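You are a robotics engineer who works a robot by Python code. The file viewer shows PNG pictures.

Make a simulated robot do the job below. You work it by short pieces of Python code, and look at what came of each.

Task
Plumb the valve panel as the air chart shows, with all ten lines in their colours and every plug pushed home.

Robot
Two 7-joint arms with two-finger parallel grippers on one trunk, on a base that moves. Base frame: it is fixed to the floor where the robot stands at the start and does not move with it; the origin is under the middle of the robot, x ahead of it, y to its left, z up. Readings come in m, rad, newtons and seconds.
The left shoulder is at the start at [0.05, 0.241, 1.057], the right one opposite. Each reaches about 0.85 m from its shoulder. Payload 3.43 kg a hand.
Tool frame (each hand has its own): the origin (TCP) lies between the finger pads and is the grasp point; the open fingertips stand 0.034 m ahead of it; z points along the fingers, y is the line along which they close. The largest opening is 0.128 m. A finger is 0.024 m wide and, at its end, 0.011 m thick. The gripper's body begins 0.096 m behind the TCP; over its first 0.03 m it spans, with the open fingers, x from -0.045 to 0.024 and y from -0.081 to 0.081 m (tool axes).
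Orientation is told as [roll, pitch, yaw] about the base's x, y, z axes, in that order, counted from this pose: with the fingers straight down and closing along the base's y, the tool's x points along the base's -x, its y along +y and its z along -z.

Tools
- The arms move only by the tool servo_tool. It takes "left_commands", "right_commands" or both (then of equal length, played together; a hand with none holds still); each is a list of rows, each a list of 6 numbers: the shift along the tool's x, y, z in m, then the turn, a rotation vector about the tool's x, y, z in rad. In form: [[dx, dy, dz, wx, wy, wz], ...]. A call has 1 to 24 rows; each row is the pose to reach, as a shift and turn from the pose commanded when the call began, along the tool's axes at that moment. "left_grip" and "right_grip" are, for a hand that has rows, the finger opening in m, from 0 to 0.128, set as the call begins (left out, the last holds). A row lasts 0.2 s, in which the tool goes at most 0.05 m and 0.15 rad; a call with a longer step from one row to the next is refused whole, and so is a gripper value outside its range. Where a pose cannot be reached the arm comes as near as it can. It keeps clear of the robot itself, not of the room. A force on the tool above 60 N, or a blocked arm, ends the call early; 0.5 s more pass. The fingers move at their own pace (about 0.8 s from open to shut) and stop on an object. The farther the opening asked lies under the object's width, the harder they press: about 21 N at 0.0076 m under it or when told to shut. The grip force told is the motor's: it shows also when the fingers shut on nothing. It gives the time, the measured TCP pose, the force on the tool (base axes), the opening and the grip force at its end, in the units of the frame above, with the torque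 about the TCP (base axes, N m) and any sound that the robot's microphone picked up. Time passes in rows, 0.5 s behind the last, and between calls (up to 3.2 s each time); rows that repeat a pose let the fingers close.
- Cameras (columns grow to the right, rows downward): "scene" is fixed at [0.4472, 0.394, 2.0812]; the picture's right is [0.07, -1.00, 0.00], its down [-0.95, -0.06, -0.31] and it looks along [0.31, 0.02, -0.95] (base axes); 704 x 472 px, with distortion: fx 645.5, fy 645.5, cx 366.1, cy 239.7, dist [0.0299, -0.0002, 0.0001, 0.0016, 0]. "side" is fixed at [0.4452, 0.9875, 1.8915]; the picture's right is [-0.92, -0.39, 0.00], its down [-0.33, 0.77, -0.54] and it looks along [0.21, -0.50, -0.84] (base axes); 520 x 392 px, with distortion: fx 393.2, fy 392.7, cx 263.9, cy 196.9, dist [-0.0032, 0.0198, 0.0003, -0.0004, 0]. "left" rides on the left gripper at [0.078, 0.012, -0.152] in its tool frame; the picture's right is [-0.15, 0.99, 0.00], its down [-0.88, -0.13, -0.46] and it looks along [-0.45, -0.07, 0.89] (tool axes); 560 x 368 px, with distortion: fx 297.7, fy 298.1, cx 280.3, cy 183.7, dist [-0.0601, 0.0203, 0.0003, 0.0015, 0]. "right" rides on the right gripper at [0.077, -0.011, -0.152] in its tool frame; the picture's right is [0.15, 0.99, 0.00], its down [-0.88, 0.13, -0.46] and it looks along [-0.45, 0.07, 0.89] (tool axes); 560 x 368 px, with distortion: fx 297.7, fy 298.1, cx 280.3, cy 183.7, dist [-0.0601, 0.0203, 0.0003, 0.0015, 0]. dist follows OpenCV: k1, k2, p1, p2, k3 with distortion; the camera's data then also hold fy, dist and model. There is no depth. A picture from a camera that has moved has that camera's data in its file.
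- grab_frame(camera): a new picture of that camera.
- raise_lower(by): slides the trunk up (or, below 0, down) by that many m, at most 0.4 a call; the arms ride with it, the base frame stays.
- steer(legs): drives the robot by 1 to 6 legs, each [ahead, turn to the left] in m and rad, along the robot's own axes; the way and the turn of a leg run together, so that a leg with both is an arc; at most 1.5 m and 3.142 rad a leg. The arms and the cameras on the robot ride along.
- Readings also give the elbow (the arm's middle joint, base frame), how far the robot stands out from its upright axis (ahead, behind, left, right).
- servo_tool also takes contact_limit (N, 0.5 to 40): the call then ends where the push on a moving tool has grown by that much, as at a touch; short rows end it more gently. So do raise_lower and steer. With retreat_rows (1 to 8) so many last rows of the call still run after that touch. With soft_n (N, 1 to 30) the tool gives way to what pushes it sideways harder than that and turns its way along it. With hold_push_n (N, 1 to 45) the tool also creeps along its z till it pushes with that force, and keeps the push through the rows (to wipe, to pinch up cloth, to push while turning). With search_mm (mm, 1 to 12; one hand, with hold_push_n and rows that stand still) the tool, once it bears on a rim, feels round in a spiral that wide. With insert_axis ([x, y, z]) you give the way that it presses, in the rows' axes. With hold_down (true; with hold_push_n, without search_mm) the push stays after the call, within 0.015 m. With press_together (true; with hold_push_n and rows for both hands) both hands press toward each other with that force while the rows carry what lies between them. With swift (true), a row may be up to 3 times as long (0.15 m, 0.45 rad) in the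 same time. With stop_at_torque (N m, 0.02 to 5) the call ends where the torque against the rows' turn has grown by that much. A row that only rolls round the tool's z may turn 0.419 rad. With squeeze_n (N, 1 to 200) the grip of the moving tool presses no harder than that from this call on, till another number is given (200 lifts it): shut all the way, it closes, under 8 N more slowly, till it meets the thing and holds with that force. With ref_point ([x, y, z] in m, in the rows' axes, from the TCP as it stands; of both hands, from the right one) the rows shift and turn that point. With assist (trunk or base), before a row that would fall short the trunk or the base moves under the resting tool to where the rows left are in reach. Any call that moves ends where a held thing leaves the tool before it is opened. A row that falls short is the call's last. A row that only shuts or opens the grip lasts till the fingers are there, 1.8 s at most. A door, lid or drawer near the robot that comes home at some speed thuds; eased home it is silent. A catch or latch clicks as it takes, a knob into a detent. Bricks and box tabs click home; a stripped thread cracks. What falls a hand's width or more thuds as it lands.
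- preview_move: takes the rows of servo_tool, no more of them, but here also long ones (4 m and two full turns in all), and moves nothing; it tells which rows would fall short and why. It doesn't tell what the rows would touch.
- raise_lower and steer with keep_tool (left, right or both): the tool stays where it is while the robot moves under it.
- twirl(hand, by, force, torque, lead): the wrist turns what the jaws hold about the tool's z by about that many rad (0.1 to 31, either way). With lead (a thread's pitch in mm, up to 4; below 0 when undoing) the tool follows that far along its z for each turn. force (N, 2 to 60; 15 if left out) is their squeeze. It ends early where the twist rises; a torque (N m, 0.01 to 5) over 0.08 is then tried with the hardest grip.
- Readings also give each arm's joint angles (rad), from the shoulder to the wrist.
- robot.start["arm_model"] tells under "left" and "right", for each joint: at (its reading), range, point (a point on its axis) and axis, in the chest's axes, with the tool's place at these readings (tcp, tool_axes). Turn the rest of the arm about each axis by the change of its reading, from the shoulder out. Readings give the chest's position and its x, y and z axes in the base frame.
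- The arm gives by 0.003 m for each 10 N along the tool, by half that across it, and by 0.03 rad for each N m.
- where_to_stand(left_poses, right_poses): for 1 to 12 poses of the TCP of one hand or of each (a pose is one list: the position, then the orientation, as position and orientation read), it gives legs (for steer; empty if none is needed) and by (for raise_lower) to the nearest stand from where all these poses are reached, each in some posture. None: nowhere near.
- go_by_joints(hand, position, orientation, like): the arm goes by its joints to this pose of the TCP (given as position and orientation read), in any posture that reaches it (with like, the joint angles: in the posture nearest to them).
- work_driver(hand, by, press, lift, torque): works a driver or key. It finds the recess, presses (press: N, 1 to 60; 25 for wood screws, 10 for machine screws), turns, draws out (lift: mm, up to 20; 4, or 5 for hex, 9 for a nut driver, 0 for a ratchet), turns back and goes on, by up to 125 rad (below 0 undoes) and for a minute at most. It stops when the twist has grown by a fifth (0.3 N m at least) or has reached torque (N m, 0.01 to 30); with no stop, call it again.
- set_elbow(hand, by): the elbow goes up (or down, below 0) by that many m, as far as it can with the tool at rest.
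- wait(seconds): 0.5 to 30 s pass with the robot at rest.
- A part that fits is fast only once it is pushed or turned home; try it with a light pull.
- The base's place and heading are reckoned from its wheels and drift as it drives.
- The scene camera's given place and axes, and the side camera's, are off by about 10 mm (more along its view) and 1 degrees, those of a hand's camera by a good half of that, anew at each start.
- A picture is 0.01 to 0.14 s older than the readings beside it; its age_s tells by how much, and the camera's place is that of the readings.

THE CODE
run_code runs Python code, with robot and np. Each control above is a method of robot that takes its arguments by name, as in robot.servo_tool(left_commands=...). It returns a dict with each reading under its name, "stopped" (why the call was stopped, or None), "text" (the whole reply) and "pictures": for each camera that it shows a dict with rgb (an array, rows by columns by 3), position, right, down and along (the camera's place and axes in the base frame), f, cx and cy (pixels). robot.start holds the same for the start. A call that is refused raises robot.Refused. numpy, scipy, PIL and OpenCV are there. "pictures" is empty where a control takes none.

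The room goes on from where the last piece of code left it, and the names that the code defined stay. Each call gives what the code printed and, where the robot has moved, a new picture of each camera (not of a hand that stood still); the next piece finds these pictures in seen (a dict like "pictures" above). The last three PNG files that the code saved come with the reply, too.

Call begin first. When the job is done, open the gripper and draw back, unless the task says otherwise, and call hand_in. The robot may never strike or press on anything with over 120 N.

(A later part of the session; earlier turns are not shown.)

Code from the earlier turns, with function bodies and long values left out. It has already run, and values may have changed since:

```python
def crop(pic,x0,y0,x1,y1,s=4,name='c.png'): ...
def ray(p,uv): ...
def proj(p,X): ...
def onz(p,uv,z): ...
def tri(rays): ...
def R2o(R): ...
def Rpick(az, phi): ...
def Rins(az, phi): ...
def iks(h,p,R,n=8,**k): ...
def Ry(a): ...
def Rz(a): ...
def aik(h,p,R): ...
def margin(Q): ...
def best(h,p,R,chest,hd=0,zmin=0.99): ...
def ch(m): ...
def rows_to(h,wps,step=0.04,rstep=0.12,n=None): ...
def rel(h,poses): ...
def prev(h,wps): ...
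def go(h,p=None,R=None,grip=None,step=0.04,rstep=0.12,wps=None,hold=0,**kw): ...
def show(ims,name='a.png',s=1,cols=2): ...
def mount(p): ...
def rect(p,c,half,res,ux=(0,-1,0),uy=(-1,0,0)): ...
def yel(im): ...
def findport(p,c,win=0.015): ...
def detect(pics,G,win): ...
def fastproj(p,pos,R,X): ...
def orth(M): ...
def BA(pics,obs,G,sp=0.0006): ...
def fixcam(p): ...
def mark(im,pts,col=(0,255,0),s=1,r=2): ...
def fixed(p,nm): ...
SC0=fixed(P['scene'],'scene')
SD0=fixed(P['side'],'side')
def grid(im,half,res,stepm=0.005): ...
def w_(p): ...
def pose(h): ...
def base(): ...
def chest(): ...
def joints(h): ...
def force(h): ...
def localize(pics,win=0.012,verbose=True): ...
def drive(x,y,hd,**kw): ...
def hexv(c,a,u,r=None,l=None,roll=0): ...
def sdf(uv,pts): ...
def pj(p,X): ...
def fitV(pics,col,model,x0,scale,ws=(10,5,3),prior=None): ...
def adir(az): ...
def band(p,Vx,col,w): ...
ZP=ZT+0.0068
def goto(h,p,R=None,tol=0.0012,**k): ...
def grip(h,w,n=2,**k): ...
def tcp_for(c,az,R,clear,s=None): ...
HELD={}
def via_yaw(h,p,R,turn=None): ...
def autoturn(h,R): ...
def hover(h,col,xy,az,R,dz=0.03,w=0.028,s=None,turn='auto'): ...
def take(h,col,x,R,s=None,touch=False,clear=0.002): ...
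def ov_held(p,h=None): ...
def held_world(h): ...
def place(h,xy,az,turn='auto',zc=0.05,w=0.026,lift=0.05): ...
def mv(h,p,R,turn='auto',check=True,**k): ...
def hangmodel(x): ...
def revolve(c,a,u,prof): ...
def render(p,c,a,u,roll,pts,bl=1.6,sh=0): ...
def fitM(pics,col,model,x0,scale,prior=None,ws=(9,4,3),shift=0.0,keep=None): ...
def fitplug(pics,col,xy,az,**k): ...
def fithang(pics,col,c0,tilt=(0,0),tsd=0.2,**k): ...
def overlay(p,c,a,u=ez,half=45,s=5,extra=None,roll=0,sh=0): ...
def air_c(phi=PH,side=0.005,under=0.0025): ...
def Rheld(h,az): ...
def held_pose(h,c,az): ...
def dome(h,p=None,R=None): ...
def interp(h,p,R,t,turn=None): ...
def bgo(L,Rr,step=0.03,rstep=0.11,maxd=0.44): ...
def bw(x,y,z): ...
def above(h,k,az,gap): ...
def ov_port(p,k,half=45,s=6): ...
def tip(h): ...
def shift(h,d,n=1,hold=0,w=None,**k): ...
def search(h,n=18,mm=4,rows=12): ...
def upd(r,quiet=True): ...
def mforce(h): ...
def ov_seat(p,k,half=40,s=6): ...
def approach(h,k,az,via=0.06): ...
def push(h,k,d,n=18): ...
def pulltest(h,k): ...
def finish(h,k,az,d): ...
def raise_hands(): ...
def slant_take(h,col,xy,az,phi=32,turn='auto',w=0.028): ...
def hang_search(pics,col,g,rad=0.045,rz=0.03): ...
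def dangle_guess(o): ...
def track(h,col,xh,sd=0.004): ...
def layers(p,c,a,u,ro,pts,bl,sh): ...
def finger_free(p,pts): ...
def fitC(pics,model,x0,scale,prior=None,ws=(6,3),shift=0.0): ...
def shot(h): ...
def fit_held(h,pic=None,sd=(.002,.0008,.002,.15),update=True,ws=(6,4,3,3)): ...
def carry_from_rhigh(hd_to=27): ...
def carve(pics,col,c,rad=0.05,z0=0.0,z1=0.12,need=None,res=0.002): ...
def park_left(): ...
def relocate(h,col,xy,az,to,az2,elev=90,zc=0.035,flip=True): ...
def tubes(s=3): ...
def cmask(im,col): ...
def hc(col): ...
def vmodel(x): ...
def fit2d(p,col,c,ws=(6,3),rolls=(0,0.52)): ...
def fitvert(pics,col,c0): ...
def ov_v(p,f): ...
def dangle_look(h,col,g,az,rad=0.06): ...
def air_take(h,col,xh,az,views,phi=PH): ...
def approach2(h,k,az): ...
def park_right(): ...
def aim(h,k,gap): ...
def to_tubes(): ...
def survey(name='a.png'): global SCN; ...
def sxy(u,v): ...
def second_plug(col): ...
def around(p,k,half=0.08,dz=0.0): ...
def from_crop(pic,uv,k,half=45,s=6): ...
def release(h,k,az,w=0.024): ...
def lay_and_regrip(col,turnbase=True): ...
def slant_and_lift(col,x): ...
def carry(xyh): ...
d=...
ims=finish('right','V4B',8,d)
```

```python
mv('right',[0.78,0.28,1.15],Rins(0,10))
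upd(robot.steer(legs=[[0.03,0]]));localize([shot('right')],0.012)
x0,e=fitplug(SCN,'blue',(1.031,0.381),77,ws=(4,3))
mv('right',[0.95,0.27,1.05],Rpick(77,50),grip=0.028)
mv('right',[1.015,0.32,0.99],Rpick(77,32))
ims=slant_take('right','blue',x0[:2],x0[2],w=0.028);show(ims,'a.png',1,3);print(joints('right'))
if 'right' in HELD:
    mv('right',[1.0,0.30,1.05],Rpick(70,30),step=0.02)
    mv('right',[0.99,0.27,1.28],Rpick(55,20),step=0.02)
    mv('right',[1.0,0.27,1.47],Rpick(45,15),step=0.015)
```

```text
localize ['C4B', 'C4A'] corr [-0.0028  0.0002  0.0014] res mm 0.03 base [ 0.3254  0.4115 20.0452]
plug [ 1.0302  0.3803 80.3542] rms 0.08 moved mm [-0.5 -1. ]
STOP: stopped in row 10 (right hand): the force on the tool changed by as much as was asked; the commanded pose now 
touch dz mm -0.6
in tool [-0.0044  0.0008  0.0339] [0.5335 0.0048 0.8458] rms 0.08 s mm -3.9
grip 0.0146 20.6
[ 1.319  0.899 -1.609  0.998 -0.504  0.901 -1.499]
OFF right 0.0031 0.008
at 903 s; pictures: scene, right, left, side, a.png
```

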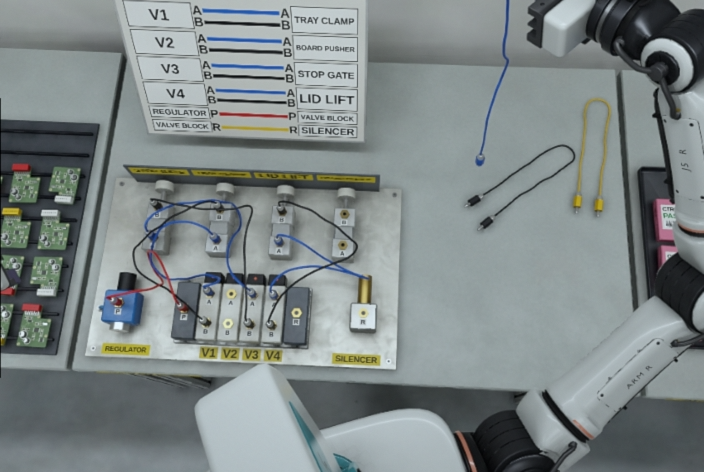

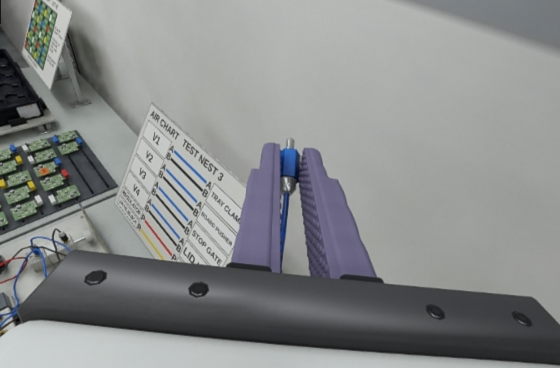

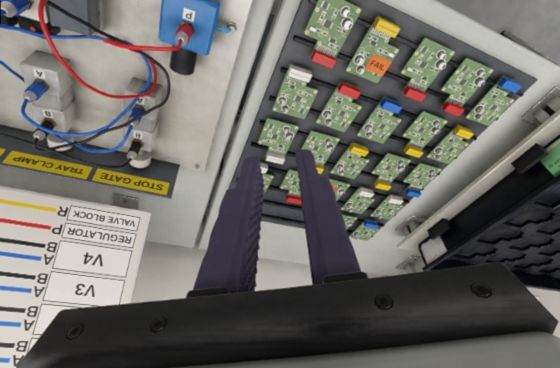

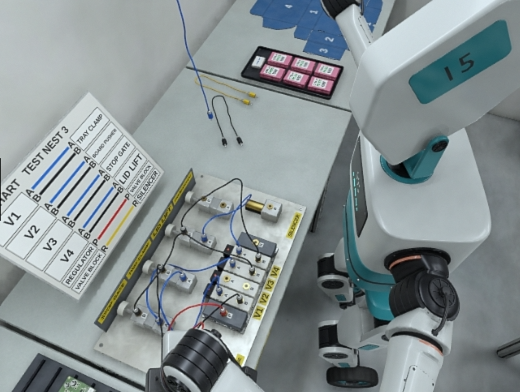

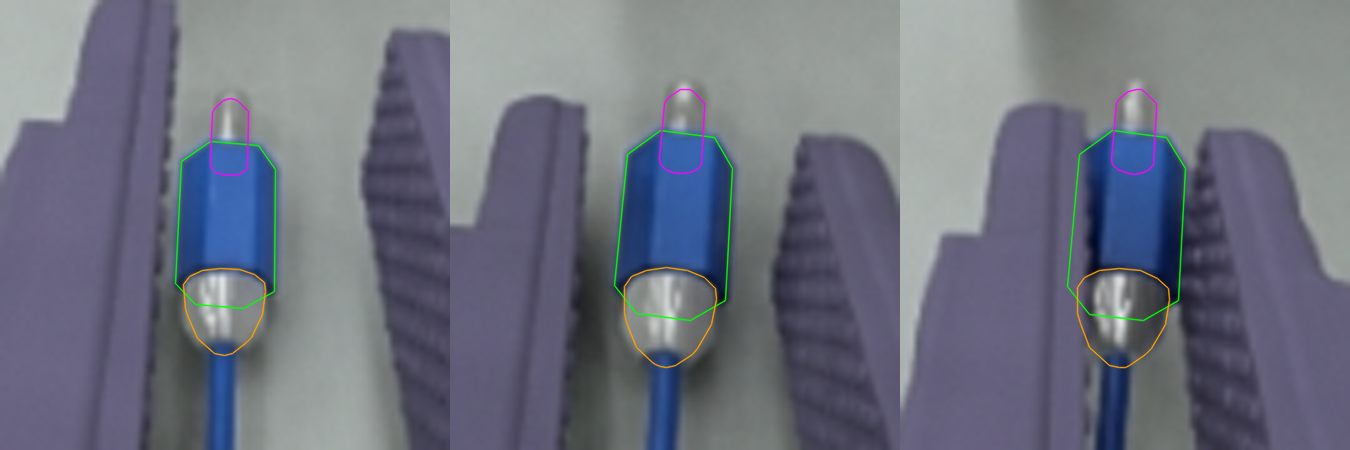

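```python
print(base(), pose('right')[0], pose('left')[0], HELD.keys())
mv('right',[0.85,0.16,1.46],Rpick(40,15),step=0.02)
drive(*base()[:2],0)
print(base(), pose('left')[0], pose('right')[0])
import inspect
```

```text
[ 0.3256  0.4116 20.0452] [0.9995 0.273  1.4691] [0.6439 0.9593 1.1485] dict_keys(['right'])
base [0.3265 0.4125 0.3928]
[0.3265 0.4125 0.3928] [0.8076 0.8221 1.1486] [ 0.7357 -0.0016  1.459 ]
at 911 s; pictures: scene, right, left, side
```

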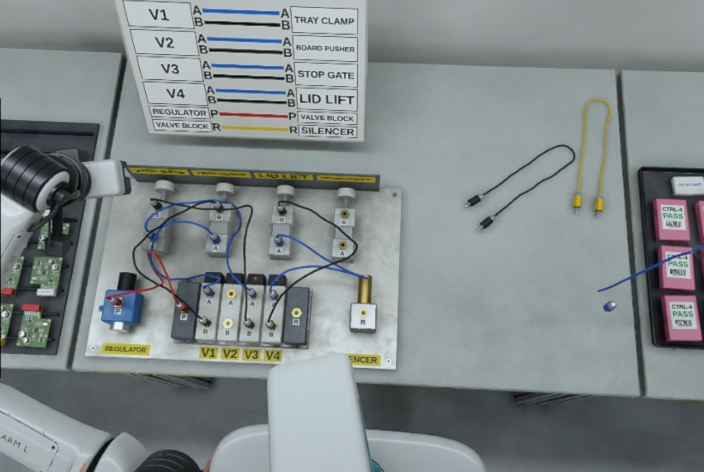

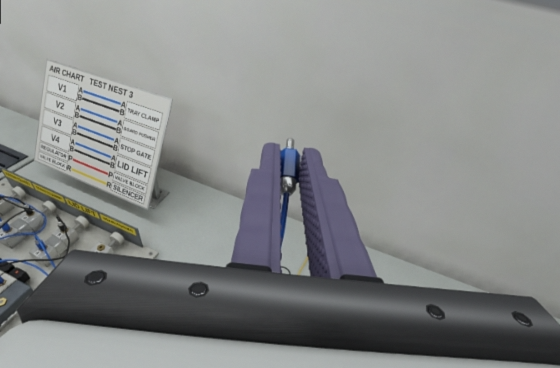

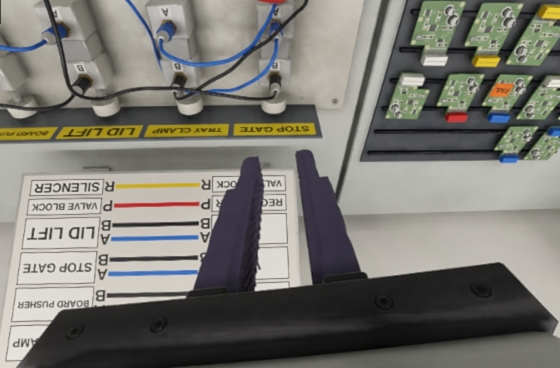

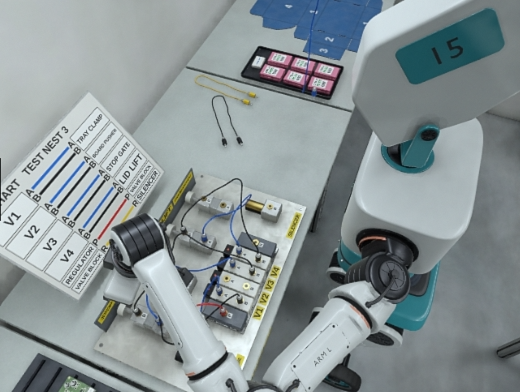

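```python
mv('left',bw(0.42,0.28,1.2),Rins(0,20),step=0.025)
localize([shot('left')],0.014)
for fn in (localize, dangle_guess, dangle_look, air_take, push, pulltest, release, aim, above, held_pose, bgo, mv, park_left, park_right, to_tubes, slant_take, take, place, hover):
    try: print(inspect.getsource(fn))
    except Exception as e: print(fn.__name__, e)
```

```text
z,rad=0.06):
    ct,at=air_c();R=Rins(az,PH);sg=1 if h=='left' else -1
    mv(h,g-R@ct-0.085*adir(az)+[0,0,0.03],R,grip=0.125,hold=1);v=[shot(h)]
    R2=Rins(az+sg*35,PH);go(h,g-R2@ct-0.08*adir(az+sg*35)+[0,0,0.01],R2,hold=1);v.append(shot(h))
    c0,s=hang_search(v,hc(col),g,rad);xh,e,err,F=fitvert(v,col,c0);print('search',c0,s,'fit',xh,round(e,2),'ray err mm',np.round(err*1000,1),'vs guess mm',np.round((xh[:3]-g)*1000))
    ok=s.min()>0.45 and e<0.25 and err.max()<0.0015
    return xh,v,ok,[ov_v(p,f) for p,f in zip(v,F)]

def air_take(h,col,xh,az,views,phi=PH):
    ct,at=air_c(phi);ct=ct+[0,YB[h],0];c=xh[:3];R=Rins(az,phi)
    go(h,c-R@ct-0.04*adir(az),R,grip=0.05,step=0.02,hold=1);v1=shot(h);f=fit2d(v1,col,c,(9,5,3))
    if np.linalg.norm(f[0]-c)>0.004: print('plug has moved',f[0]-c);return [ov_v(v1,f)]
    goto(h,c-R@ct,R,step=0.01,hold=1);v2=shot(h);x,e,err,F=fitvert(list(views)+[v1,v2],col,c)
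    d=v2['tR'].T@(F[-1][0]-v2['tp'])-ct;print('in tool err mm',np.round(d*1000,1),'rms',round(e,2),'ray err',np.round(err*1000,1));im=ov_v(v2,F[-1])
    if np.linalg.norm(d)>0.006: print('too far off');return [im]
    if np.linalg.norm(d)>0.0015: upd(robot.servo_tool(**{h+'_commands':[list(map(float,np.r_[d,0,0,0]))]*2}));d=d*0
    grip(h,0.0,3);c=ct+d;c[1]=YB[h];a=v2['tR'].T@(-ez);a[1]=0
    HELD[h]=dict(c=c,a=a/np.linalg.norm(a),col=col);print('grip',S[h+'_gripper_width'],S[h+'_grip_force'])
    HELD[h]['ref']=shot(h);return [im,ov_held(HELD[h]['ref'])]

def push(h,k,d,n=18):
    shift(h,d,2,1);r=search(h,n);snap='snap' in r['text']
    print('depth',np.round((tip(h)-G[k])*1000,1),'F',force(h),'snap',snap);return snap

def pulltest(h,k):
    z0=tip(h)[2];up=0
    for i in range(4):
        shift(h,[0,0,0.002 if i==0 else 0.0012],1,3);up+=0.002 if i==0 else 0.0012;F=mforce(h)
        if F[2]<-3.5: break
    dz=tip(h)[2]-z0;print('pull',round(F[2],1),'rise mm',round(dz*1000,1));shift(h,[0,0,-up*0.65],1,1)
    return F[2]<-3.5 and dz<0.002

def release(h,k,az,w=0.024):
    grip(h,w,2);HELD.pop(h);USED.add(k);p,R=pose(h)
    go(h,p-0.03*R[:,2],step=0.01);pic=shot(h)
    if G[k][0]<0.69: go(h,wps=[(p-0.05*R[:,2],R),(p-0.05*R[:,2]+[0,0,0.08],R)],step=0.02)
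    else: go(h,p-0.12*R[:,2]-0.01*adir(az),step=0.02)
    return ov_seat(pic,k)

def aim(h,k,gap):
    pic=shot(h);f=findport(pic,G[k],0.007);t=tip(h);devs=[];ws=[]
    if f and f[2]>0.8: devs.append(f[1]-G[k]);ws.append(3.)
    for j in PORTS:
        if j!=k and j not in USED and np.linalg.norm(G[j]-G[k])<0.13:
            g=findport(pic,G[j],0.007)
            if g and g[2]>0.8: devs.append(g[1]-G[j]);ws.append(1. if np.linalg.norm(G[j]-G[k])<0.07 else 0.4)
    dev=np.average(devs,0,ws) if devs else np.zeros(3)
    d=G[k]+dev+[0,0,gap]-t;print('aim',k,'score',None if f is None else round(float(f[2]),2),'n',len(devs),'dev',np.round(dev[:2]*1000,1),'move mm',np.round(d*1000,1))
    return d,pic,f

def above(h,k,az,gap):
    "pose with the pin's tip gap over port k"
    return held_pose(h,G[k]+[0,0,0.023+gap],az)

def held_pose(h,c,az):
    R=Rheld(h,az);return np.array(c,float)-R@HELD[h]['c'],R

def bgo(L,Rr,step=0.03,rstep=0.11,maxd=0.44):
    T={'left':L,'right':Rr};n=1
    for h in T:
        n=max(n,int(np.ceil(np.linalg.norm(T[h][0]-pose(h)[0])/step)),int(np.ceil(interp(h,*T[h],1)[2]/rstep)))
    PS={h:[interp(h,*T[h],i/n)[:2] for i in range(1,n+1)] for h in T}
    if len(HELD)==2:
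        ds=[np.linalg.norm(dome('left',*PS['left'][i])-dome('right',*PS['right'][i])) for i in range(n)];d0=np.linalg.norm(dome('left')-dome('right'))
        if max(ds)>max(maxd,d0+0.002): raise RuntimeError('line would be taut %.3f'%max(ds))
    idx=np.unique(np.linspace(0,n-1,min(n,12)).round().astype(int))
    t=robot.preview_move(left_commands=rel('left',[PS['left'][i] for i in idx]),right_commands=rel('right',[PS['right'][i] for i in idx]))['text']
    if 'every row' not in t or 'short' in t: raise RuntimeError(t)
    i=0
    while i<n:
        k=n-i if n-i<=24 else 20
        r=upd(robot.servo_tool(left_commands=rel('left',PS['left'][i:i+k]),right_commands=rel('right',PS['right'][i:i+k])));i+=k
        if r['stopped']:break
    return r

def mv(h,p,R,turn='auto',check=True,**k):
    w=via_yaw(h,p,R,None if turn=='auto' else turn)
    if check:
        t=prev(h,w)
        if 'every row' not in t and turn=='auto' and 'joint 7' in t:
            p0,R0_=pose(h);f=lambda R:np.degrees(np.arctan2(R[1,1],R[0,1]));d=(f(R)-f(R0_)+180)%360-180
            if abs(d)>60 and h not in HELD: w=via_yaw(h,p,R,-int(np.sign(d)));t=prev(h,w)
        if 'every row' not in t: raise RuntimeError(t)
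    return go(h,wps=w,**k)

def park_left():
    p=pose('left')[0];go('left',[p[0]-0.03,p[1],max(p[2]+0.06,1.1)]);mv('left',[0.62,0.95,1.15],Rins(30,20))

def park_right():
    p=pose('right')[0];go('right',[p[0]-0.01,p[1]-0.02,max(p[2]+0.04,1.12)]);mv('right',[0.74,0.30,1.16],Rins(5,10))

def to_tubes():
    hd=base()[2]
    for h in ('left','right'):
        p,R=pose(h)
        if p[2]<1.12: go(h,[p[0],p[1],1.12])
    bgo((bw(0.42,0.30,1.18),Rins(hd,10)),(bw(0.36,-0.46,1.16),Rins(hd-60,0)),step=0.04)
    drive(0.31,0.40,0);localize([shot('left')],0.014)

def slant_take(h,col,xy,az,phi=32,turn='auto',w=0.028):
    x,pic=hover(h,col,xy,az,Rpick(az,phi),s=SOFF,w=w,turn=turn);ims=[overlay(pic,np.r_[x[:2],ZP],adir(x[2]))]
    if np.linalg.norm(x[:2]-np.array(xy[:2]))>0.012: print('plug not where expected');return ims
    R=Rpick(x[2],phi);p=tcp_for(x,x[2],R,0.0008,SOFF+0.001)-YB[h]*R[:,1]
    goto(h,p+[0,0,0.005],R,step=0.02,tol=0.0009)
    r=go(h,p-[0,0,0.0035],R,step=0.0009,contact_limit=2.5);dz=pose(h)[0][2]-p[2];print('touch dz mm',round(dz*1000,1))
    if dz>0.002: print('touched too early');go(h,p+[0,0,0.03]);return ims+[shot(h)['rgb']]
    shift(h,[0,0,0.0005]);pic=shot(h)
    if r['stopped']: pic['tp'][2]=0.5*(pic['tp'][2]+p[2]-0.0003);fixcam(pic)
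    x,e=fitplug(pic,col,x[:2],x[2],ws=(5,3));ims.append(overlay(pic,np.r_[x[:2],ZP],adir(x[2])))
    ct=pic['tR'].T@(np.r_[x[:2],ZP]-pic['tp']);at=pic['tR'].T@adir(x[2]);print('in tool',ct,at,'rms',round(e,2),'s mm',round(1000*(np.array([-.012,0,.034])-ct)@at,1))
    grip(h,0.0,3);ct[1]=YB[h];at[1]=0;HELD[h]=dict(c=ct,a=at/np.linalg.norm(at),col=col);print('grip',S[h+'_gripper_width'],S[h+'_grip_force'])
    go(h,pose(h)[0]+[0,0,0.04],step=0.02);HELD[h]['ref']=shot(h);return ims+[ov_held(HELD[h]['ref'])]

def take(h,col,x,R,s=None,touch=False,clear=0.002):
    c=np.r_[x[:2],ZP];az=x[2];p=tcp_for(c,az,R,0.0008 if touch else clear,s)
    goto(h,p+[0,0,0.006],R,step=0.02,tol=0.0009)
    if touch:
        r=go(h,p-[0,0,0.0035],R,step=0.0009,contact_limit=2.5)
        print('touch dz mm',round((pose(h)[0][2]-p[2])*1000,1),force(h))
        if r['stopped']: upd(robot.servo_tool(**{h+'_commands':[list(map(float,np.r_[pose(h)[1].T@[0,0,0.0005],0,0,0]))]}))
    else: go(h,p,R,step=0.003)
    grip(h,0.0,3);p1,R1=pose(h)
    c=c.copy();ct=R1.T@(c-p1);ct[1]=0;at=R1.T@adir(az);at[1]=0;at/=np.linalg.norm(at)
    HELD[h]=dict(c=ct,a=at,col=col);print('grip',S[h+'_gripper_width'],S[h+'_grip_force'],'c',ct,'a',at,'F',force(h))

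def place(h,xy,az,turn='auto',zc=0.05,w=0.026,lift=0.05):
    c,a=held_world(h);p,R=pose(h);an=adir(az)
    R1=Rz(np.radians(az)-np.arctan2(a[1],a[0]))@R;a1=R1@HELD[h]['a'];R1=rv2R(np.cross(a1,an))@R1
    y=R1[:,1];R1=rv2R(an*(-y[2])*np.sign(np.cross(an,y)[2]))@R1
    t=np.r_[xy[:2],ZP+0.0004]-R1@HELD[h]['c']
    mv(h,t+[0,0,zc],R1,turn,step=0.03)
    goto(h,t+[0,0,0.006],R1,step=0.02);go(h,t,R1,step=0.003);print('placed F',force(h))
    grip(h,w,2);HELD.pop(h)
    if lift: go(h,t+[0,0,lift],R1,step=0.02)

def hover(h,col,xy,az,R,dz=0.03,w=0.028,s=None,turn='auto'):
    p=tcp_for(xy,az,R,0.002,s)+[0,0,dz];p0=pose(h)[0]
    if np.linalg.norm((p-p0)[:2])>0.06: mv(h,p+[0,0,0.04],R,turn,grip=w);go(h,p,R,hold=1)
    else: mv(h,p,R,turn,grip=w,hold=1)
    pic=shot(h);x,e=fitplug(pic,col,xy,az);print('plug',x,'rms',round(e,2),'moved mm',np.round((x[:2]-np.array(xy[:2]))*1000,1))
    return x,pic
at 916 s; pictures: scene, left, side
```

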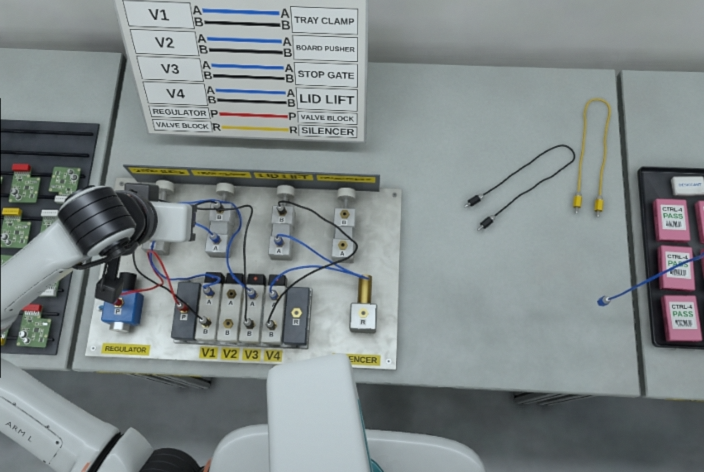

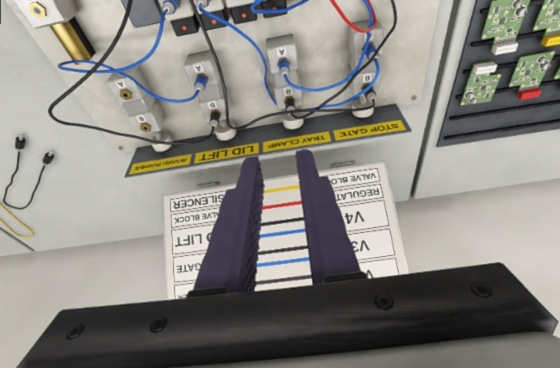

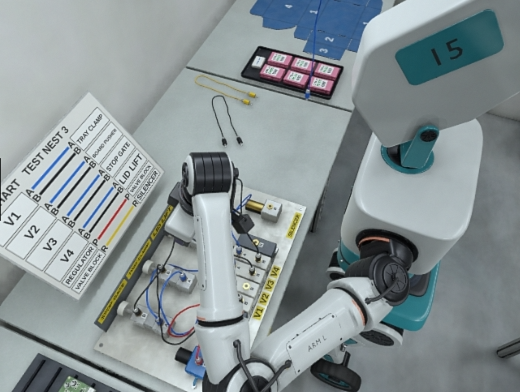

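```python
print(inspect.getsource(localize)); print(base())
mv('left',bw(0.36,0.2,1.2),Rins(0,10),step=0.025)
localize([shot('left')],0.014); print(base())
```

```text
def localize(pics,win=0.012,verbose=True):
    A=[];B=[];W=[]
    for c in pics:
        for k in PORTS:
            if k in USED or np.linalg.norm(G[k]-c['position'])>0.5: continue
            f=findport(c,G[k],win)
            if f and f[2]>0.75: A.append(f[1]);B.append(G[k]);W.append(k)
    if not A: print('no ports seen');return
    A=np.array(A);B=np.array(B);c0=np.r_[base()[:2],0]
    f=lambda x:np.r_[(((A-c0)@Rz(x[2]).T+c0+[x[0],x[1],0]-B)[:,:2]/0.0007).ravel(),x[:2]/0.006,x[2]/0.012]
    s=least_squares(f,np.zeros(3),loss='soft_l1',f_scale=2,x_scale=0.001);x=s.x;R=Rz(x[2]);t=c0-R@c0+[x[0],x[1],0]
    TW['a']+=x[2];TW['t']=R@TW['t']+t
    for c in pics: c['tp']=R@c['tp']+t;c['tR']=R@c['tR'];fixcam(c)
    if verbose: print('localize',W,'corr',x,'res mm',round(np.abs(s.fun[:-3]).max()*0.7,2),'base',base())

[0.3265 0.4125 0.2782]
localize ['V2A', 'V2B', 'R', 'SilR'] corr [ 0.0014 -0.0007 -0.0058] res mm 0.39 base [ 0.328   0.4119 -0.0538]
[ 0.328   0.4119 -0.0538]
at 919 s; pictures: scene, left, side
```

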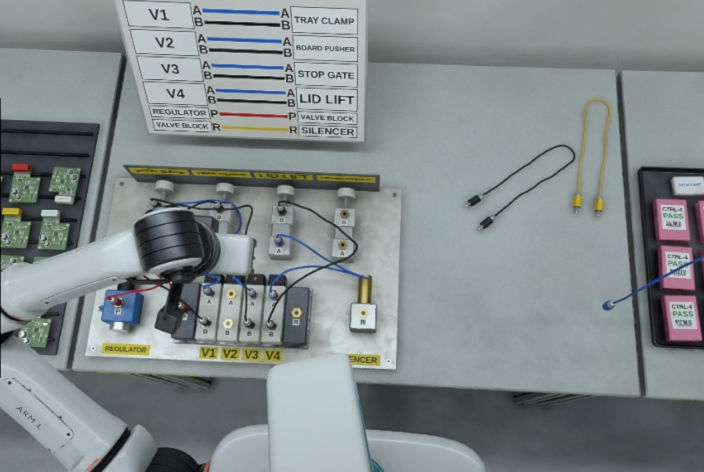

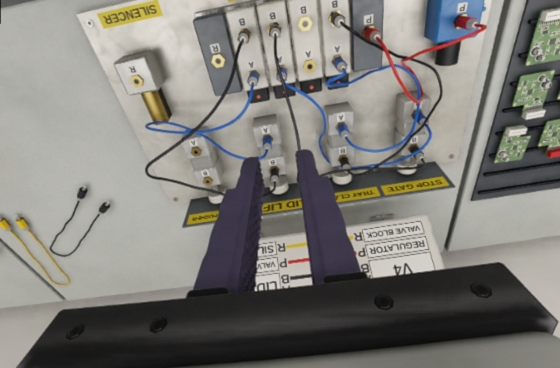

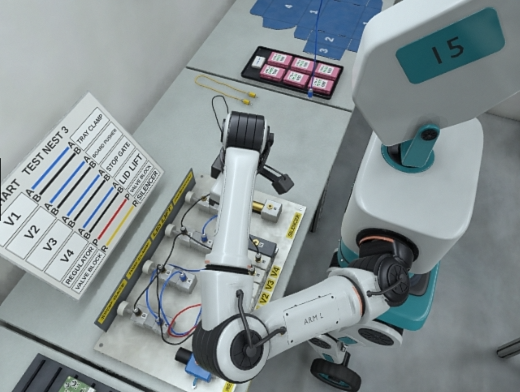

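```python
mv('left',bw(0.40,0.28,1.2),Rins(0,20),step=0.025)
xh,v,ims=second_plug('blue')
show(ims,'a.png')
print(HELD.keys())
```

```text
search [0.7463 0.2959 0.9999] [0.8275 0.8015] fit [0.748  0.2954 0.9992 0.2983] 0.07 ray err mm [0.2 0.2] vs guess mm [ -4. -10.   1.]
OFF left 0.0033 0.005
in tool err mm [-0.   0.1  1.3] rms 0.11 ray err [0.4 0.3 0.4 0.4]
grip 0.0147 20.6
dict_keys(['right', 'left'])
at 940 s; pictures: scene, right, left, side, a.png
```

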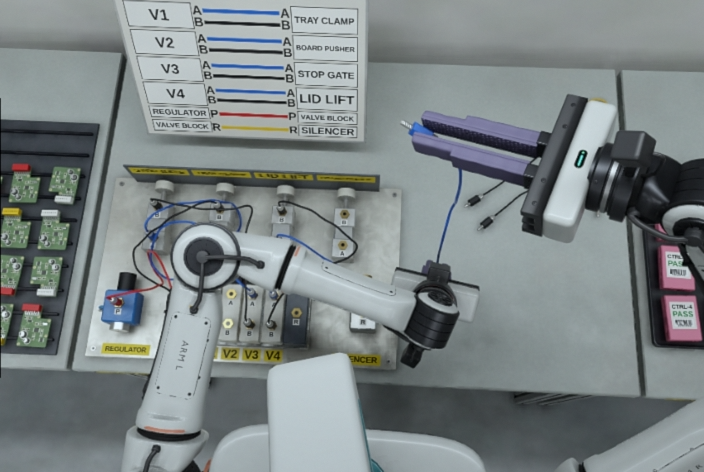

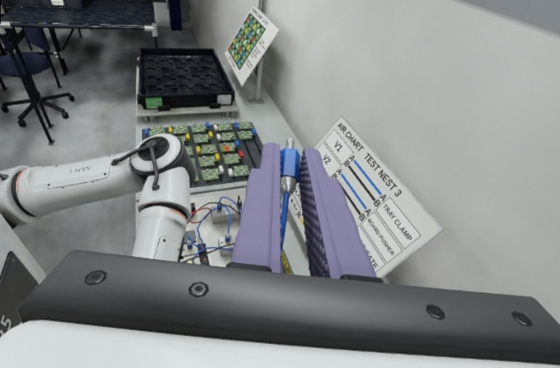

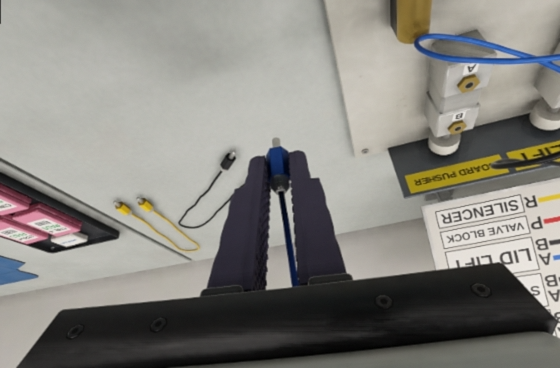

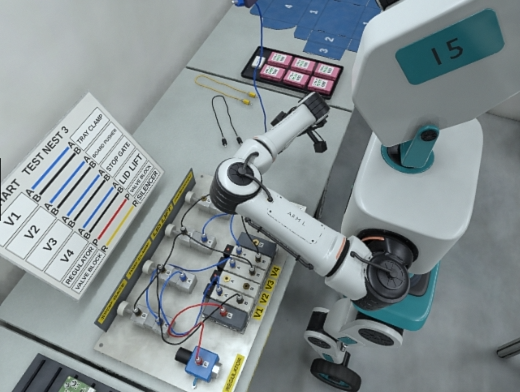

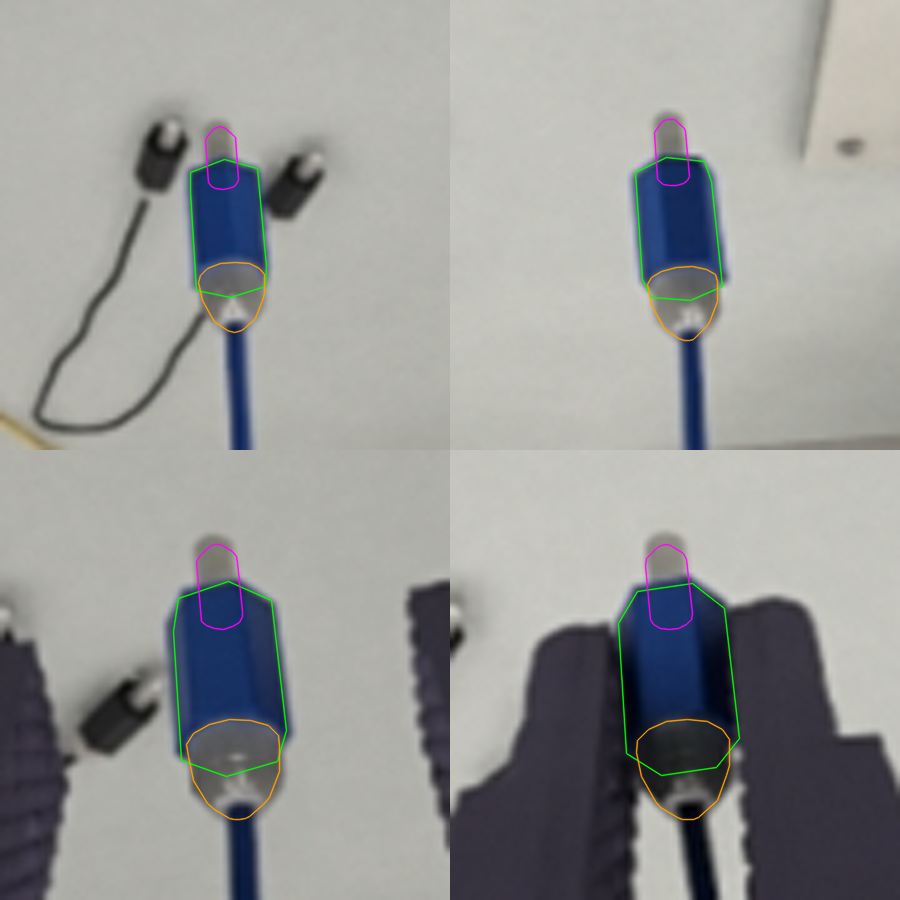

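```python
HELD['left']['c']+=[0.0004,0.0003,0]
carry((0.30,0.40,20))
print(base(), pose('left')[0], pose('right')[0])
pl=shot('left');pr=shot('right')
show([pl['rgb'],pr['rgb']],'a.png',1.7,2)
```

```text
base [ 0.3059  0.4116 19.8279]
localize ['C4B', 'C4A'] corr [0.0009 0.0018 0.0047] res mm 0.18 base [ 0.3068  0.4134 20.0979]
[ 0.3068  0.4134 20.0979] [0.6749 0.6953 1.2175] [0.7584 0.4038 1.2159]
at 952 s; pictures: scene, right, left, side, a.png
```

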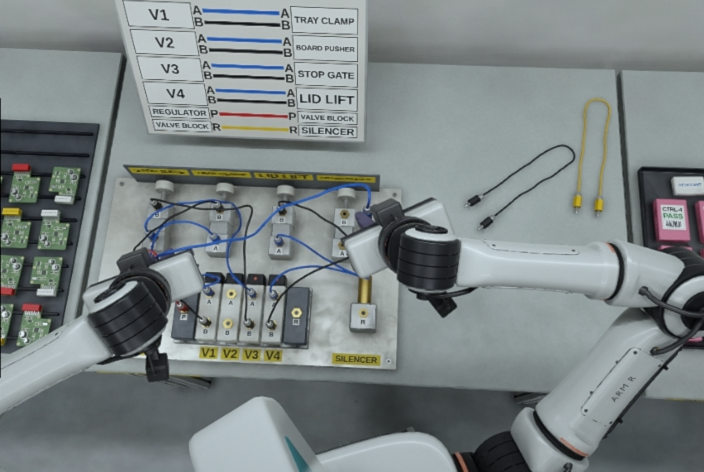

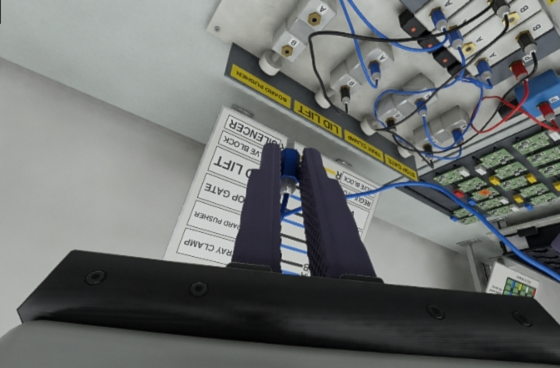

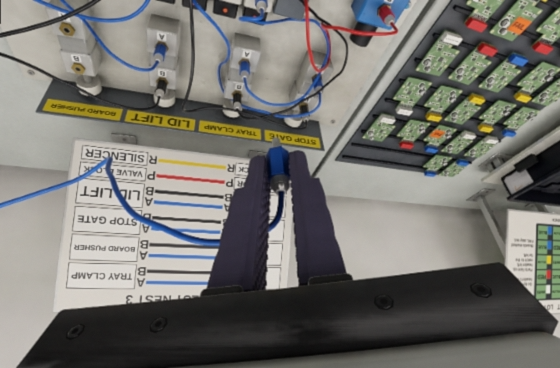

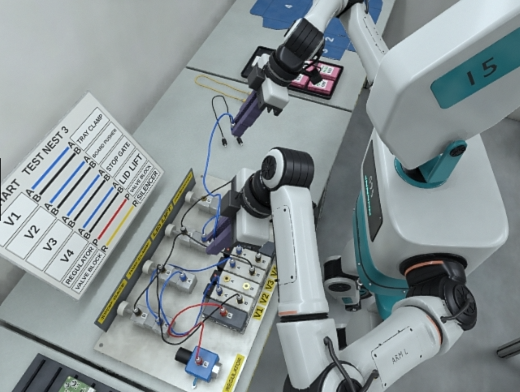

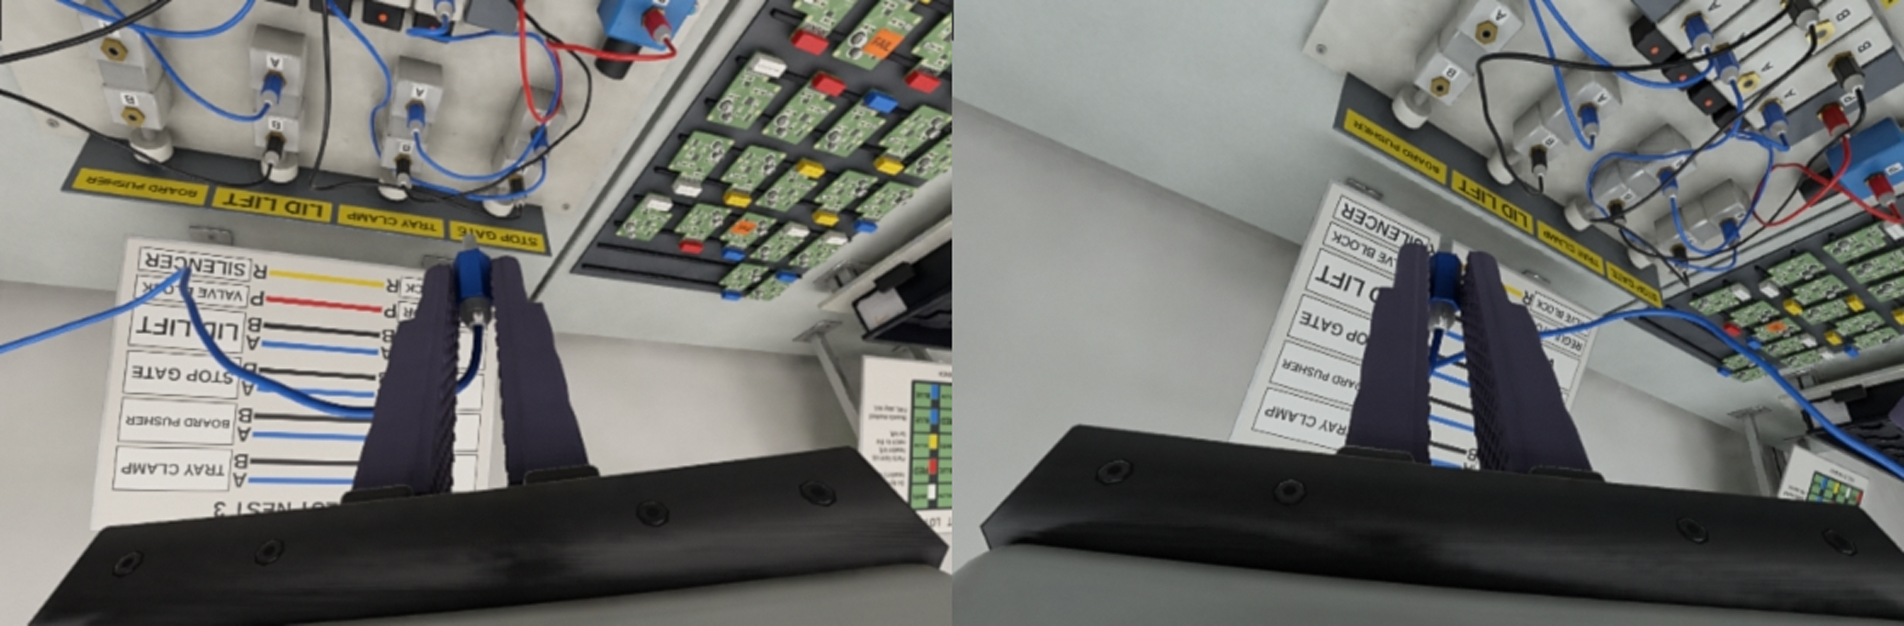

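```python
def curve3d(pa,A,pb,B,n=60,tol=0.004):
    def rs(P,n):
        P=np.array(P,float);s=np.r_[0,np.cumsum(np.linalg.norm(np.diff(P,axis=0),axis=1))];t=np.linspace(0,s[-1],n)
        return np.c_[np.interp(t,s,P[:,0]),np.interp(t,s,P[:,1])]
    A=rs(A,n);Bp=rs(B,400);out=[]
    zs=np.arange(0.87,1.15,0.001)
    for uv in A:
        X=np.array([onz(pa,uv,z) for z in zs[::28]]);X=np.c_[[np.interp(zs,zs[::28],X[:,i]) for i in range(3)]].T
        U=np.array(proj(pb,X)).reshape(-1,2);D=np.linalg.norm(U[:,None]-Bp[None],axis=2).min(1);i=D.argmin()
        out.append(np.r_[X[i],D[i]])
    return np.array(out)
sc=fixed(seen['scene'],'scene')
blk=[(1537,160),(1520,178),(1490,140),(1478,85),(1482,62),(1520,55),(1620,65),(1720,50),(1790,20)]
blk=[((u-952)/1.7,v/1.7) for u,v in blk]
crop(sc,250,170,410,340,7,'c.png')
print(curve3d(sc,[(296,203),(330,222),(345,237)],pr,blk,6).round(3))
print(curve3d(sc,[(345,260),(330,264),(310,272),(280,305)],pr,blk,8).round(3))
```

```text
[[0.872 0.556 0.953 0.129]
 [0.851 0.531 0.981 0.136]
 [0.879 0.524 0.873 0.021]
 [0.844 0.495 0.945 0.07 ]
 [0.783 0.466 1.086 0.055]
 [0.804 0.458 0.976 0.09 ]]
[[0.744 0.451 1.039 0.051]
 [0.741 0.471 1.026 0.133]
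 [0.736 0.489 1.017 0.209]
 [0.729 0.508 1.01  0.314]
 [0.715 0.521 1.008 0.259]
 [0.698 0.532 1.011 0.121]
 [0.682 0.544 1.011 0.161]
 [0.669 0.557 1.001 0.221]]
at 952 s; pictures: c.png
```

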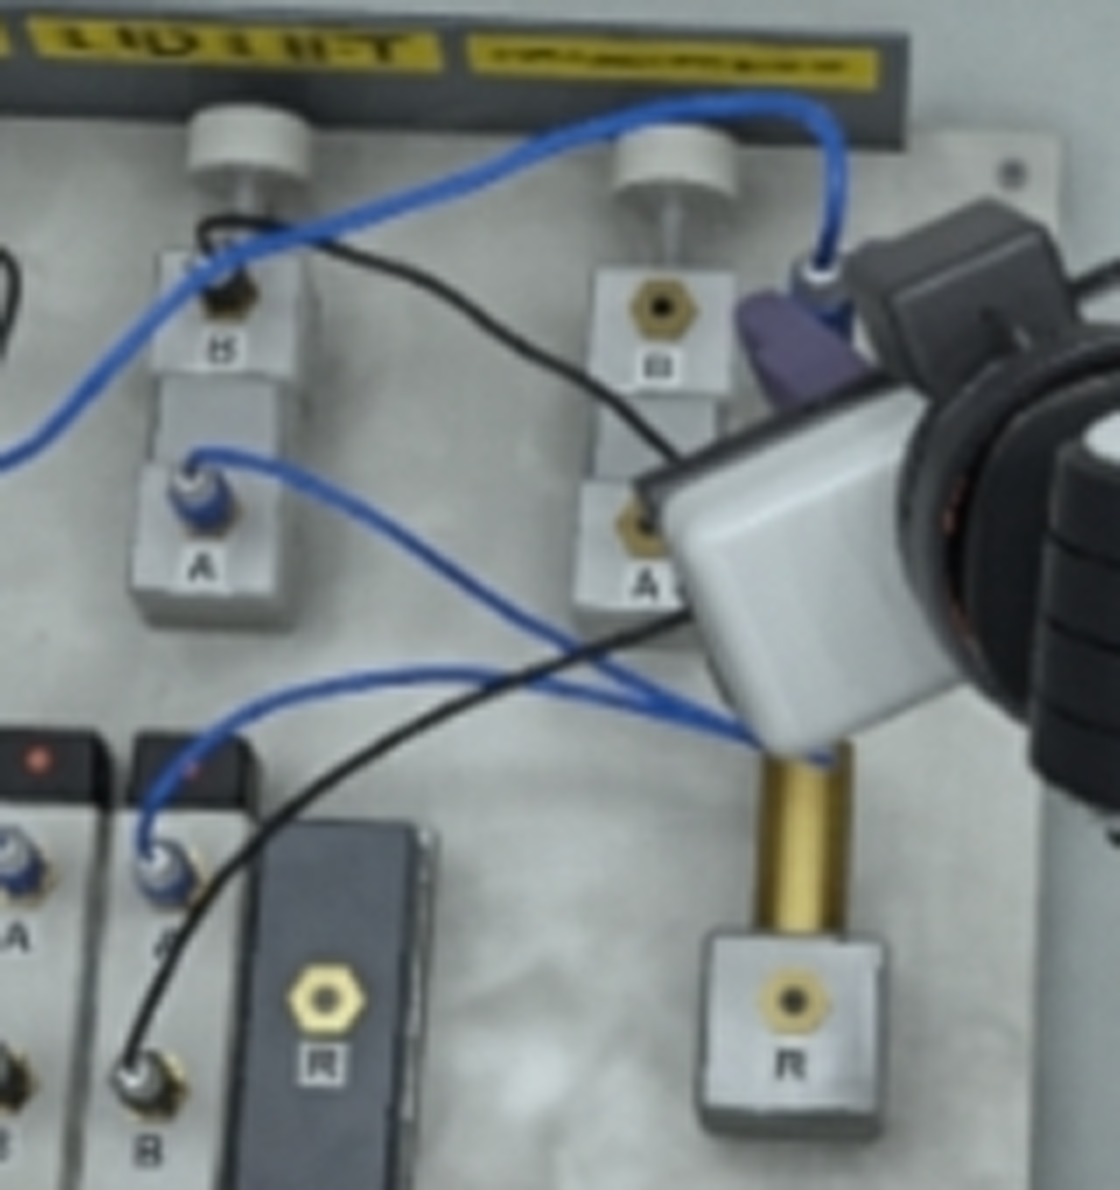

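```python
az=60
p,R=above('right','C4A',az,0.13)
bgo(held_pose('left',[0.72,0.68,1.15],15),(p+[0,-0.075,0],R),step=0.025)
p,R=above('right','C4A',az,0.035)
print(prev('right',[(p+[0,-0.075,0],R),(p,R),(p-[0,0,0.05],R)]))
go('right',p+[0,-0.075,0],R,step=0.02)
pic=shot('right');show([pic['rgb']],'a.png',2,1)
```

```text
every row is in reach
at 955 s; pictures: scene, right, left, side, a.png
```

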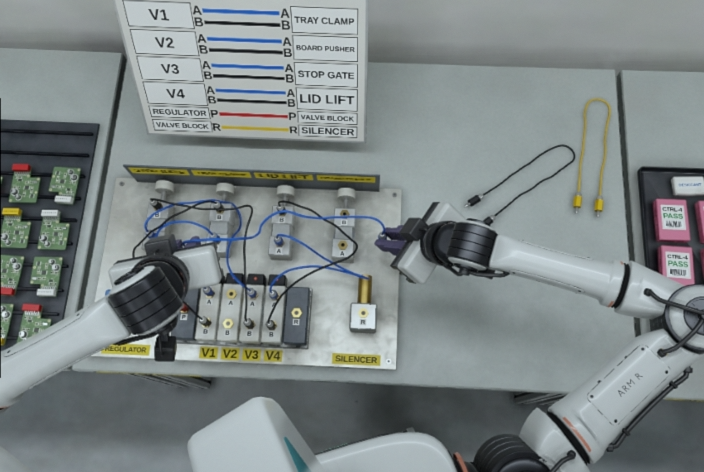

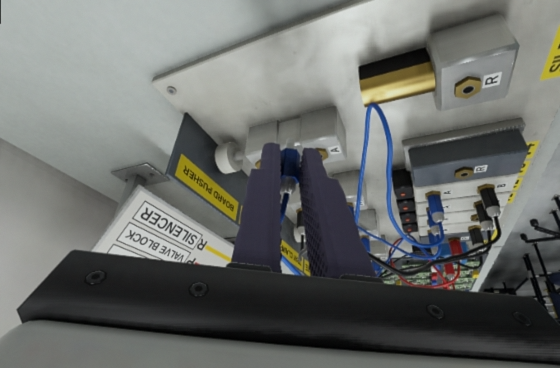

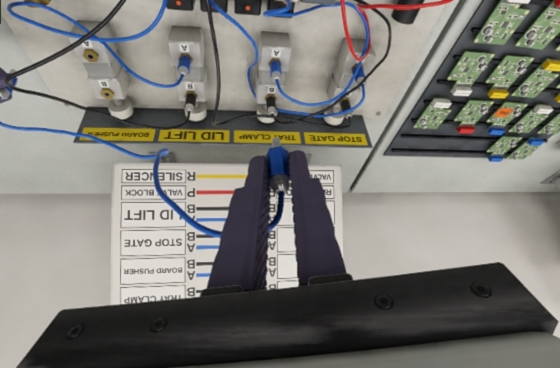

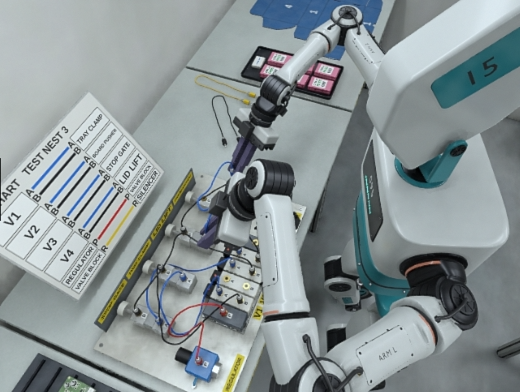

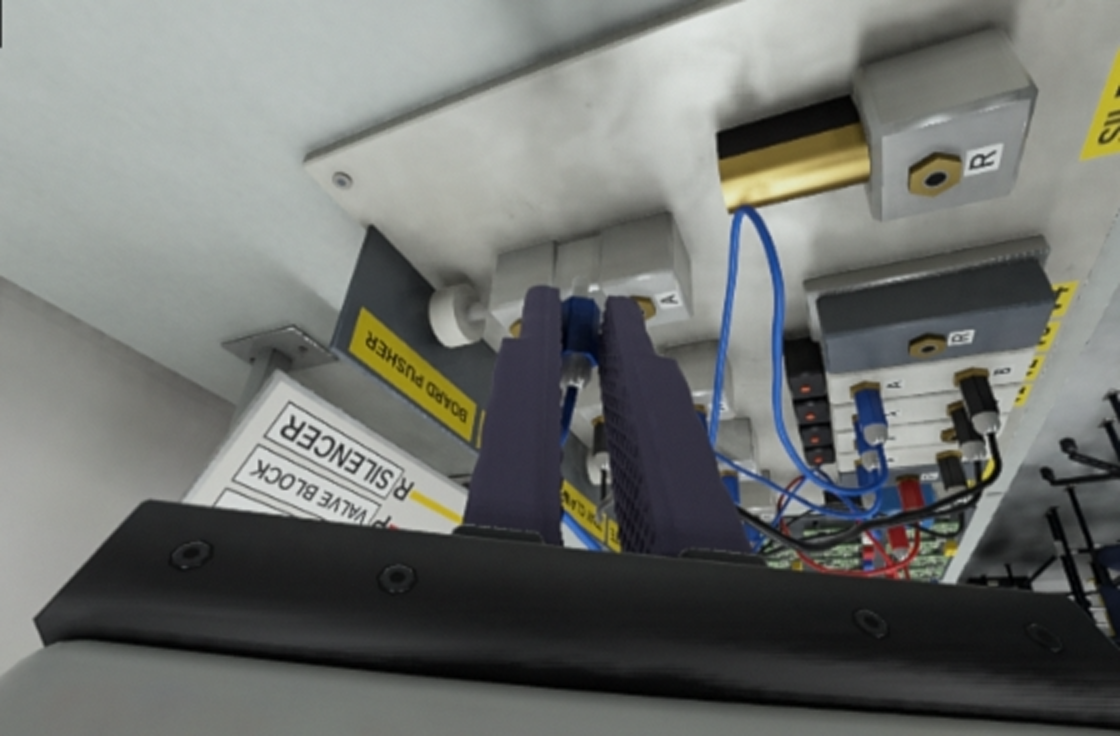

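```python
go('right',*above('right','C4A',az,0.03),step=0.012)
d,pic,f=approach2('right','C4A',az)
show([ov_port(pic,'C4A'),pic['rgb']],'a.png',1,2); print(force('right'))
```

```text
aim C4A score 0.89 n 2 dev [-0.3 -0.6] move mm [ 0.9  0.9 -5.7]
aim C4A score 0.86 n 2 dev [ 0.4 -2.4] move mm [-0.7 -2.5 -3.5]
[-0.498  -0.1094 -0.1   ]
at 959 s; pictures: scene, right, side, a.png
```

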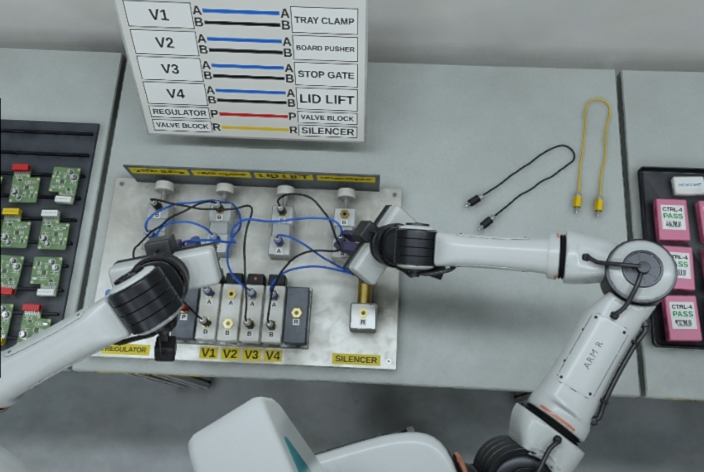

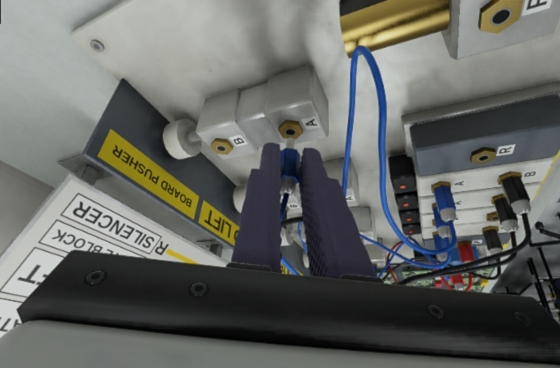

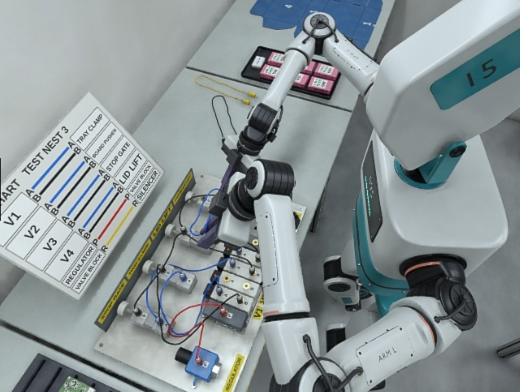

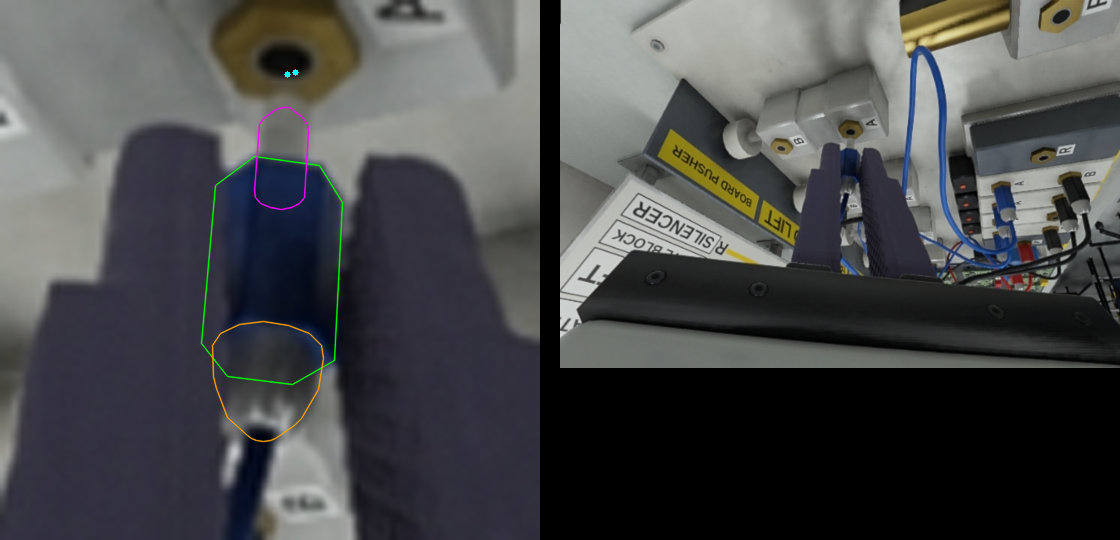

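```python
d,pic,f=aim('right','C4A',0.003)
ims=[ov_port(pic,'C4A')]
if np.abs(d[:2]).max()<0.0035:
    ims+=finish('right','C4A',az,d)
show(ims,'a.png',1,3)
```

```text
aim C4A score 0.86 n 2 dev [ 0.4 -2.5] move mm [-0.7 -2.5 -3.5]
STOP: stopped in row 12 (right hand): it sank and bears again, or is held from two sides; the commanded pose is now 
NOTE: the right tool went since the first touch: [0.0015, 0.0006, -0.0141]
NOTE: heard: snap
depth [  1.7   1.7 -13. ] F [-1.0904 -0.5206  0.8   ] snap True
pull -5.0 rise mm 0.2
C4A DONE
at 975 s; pictures: scene, right, side, a.png
```

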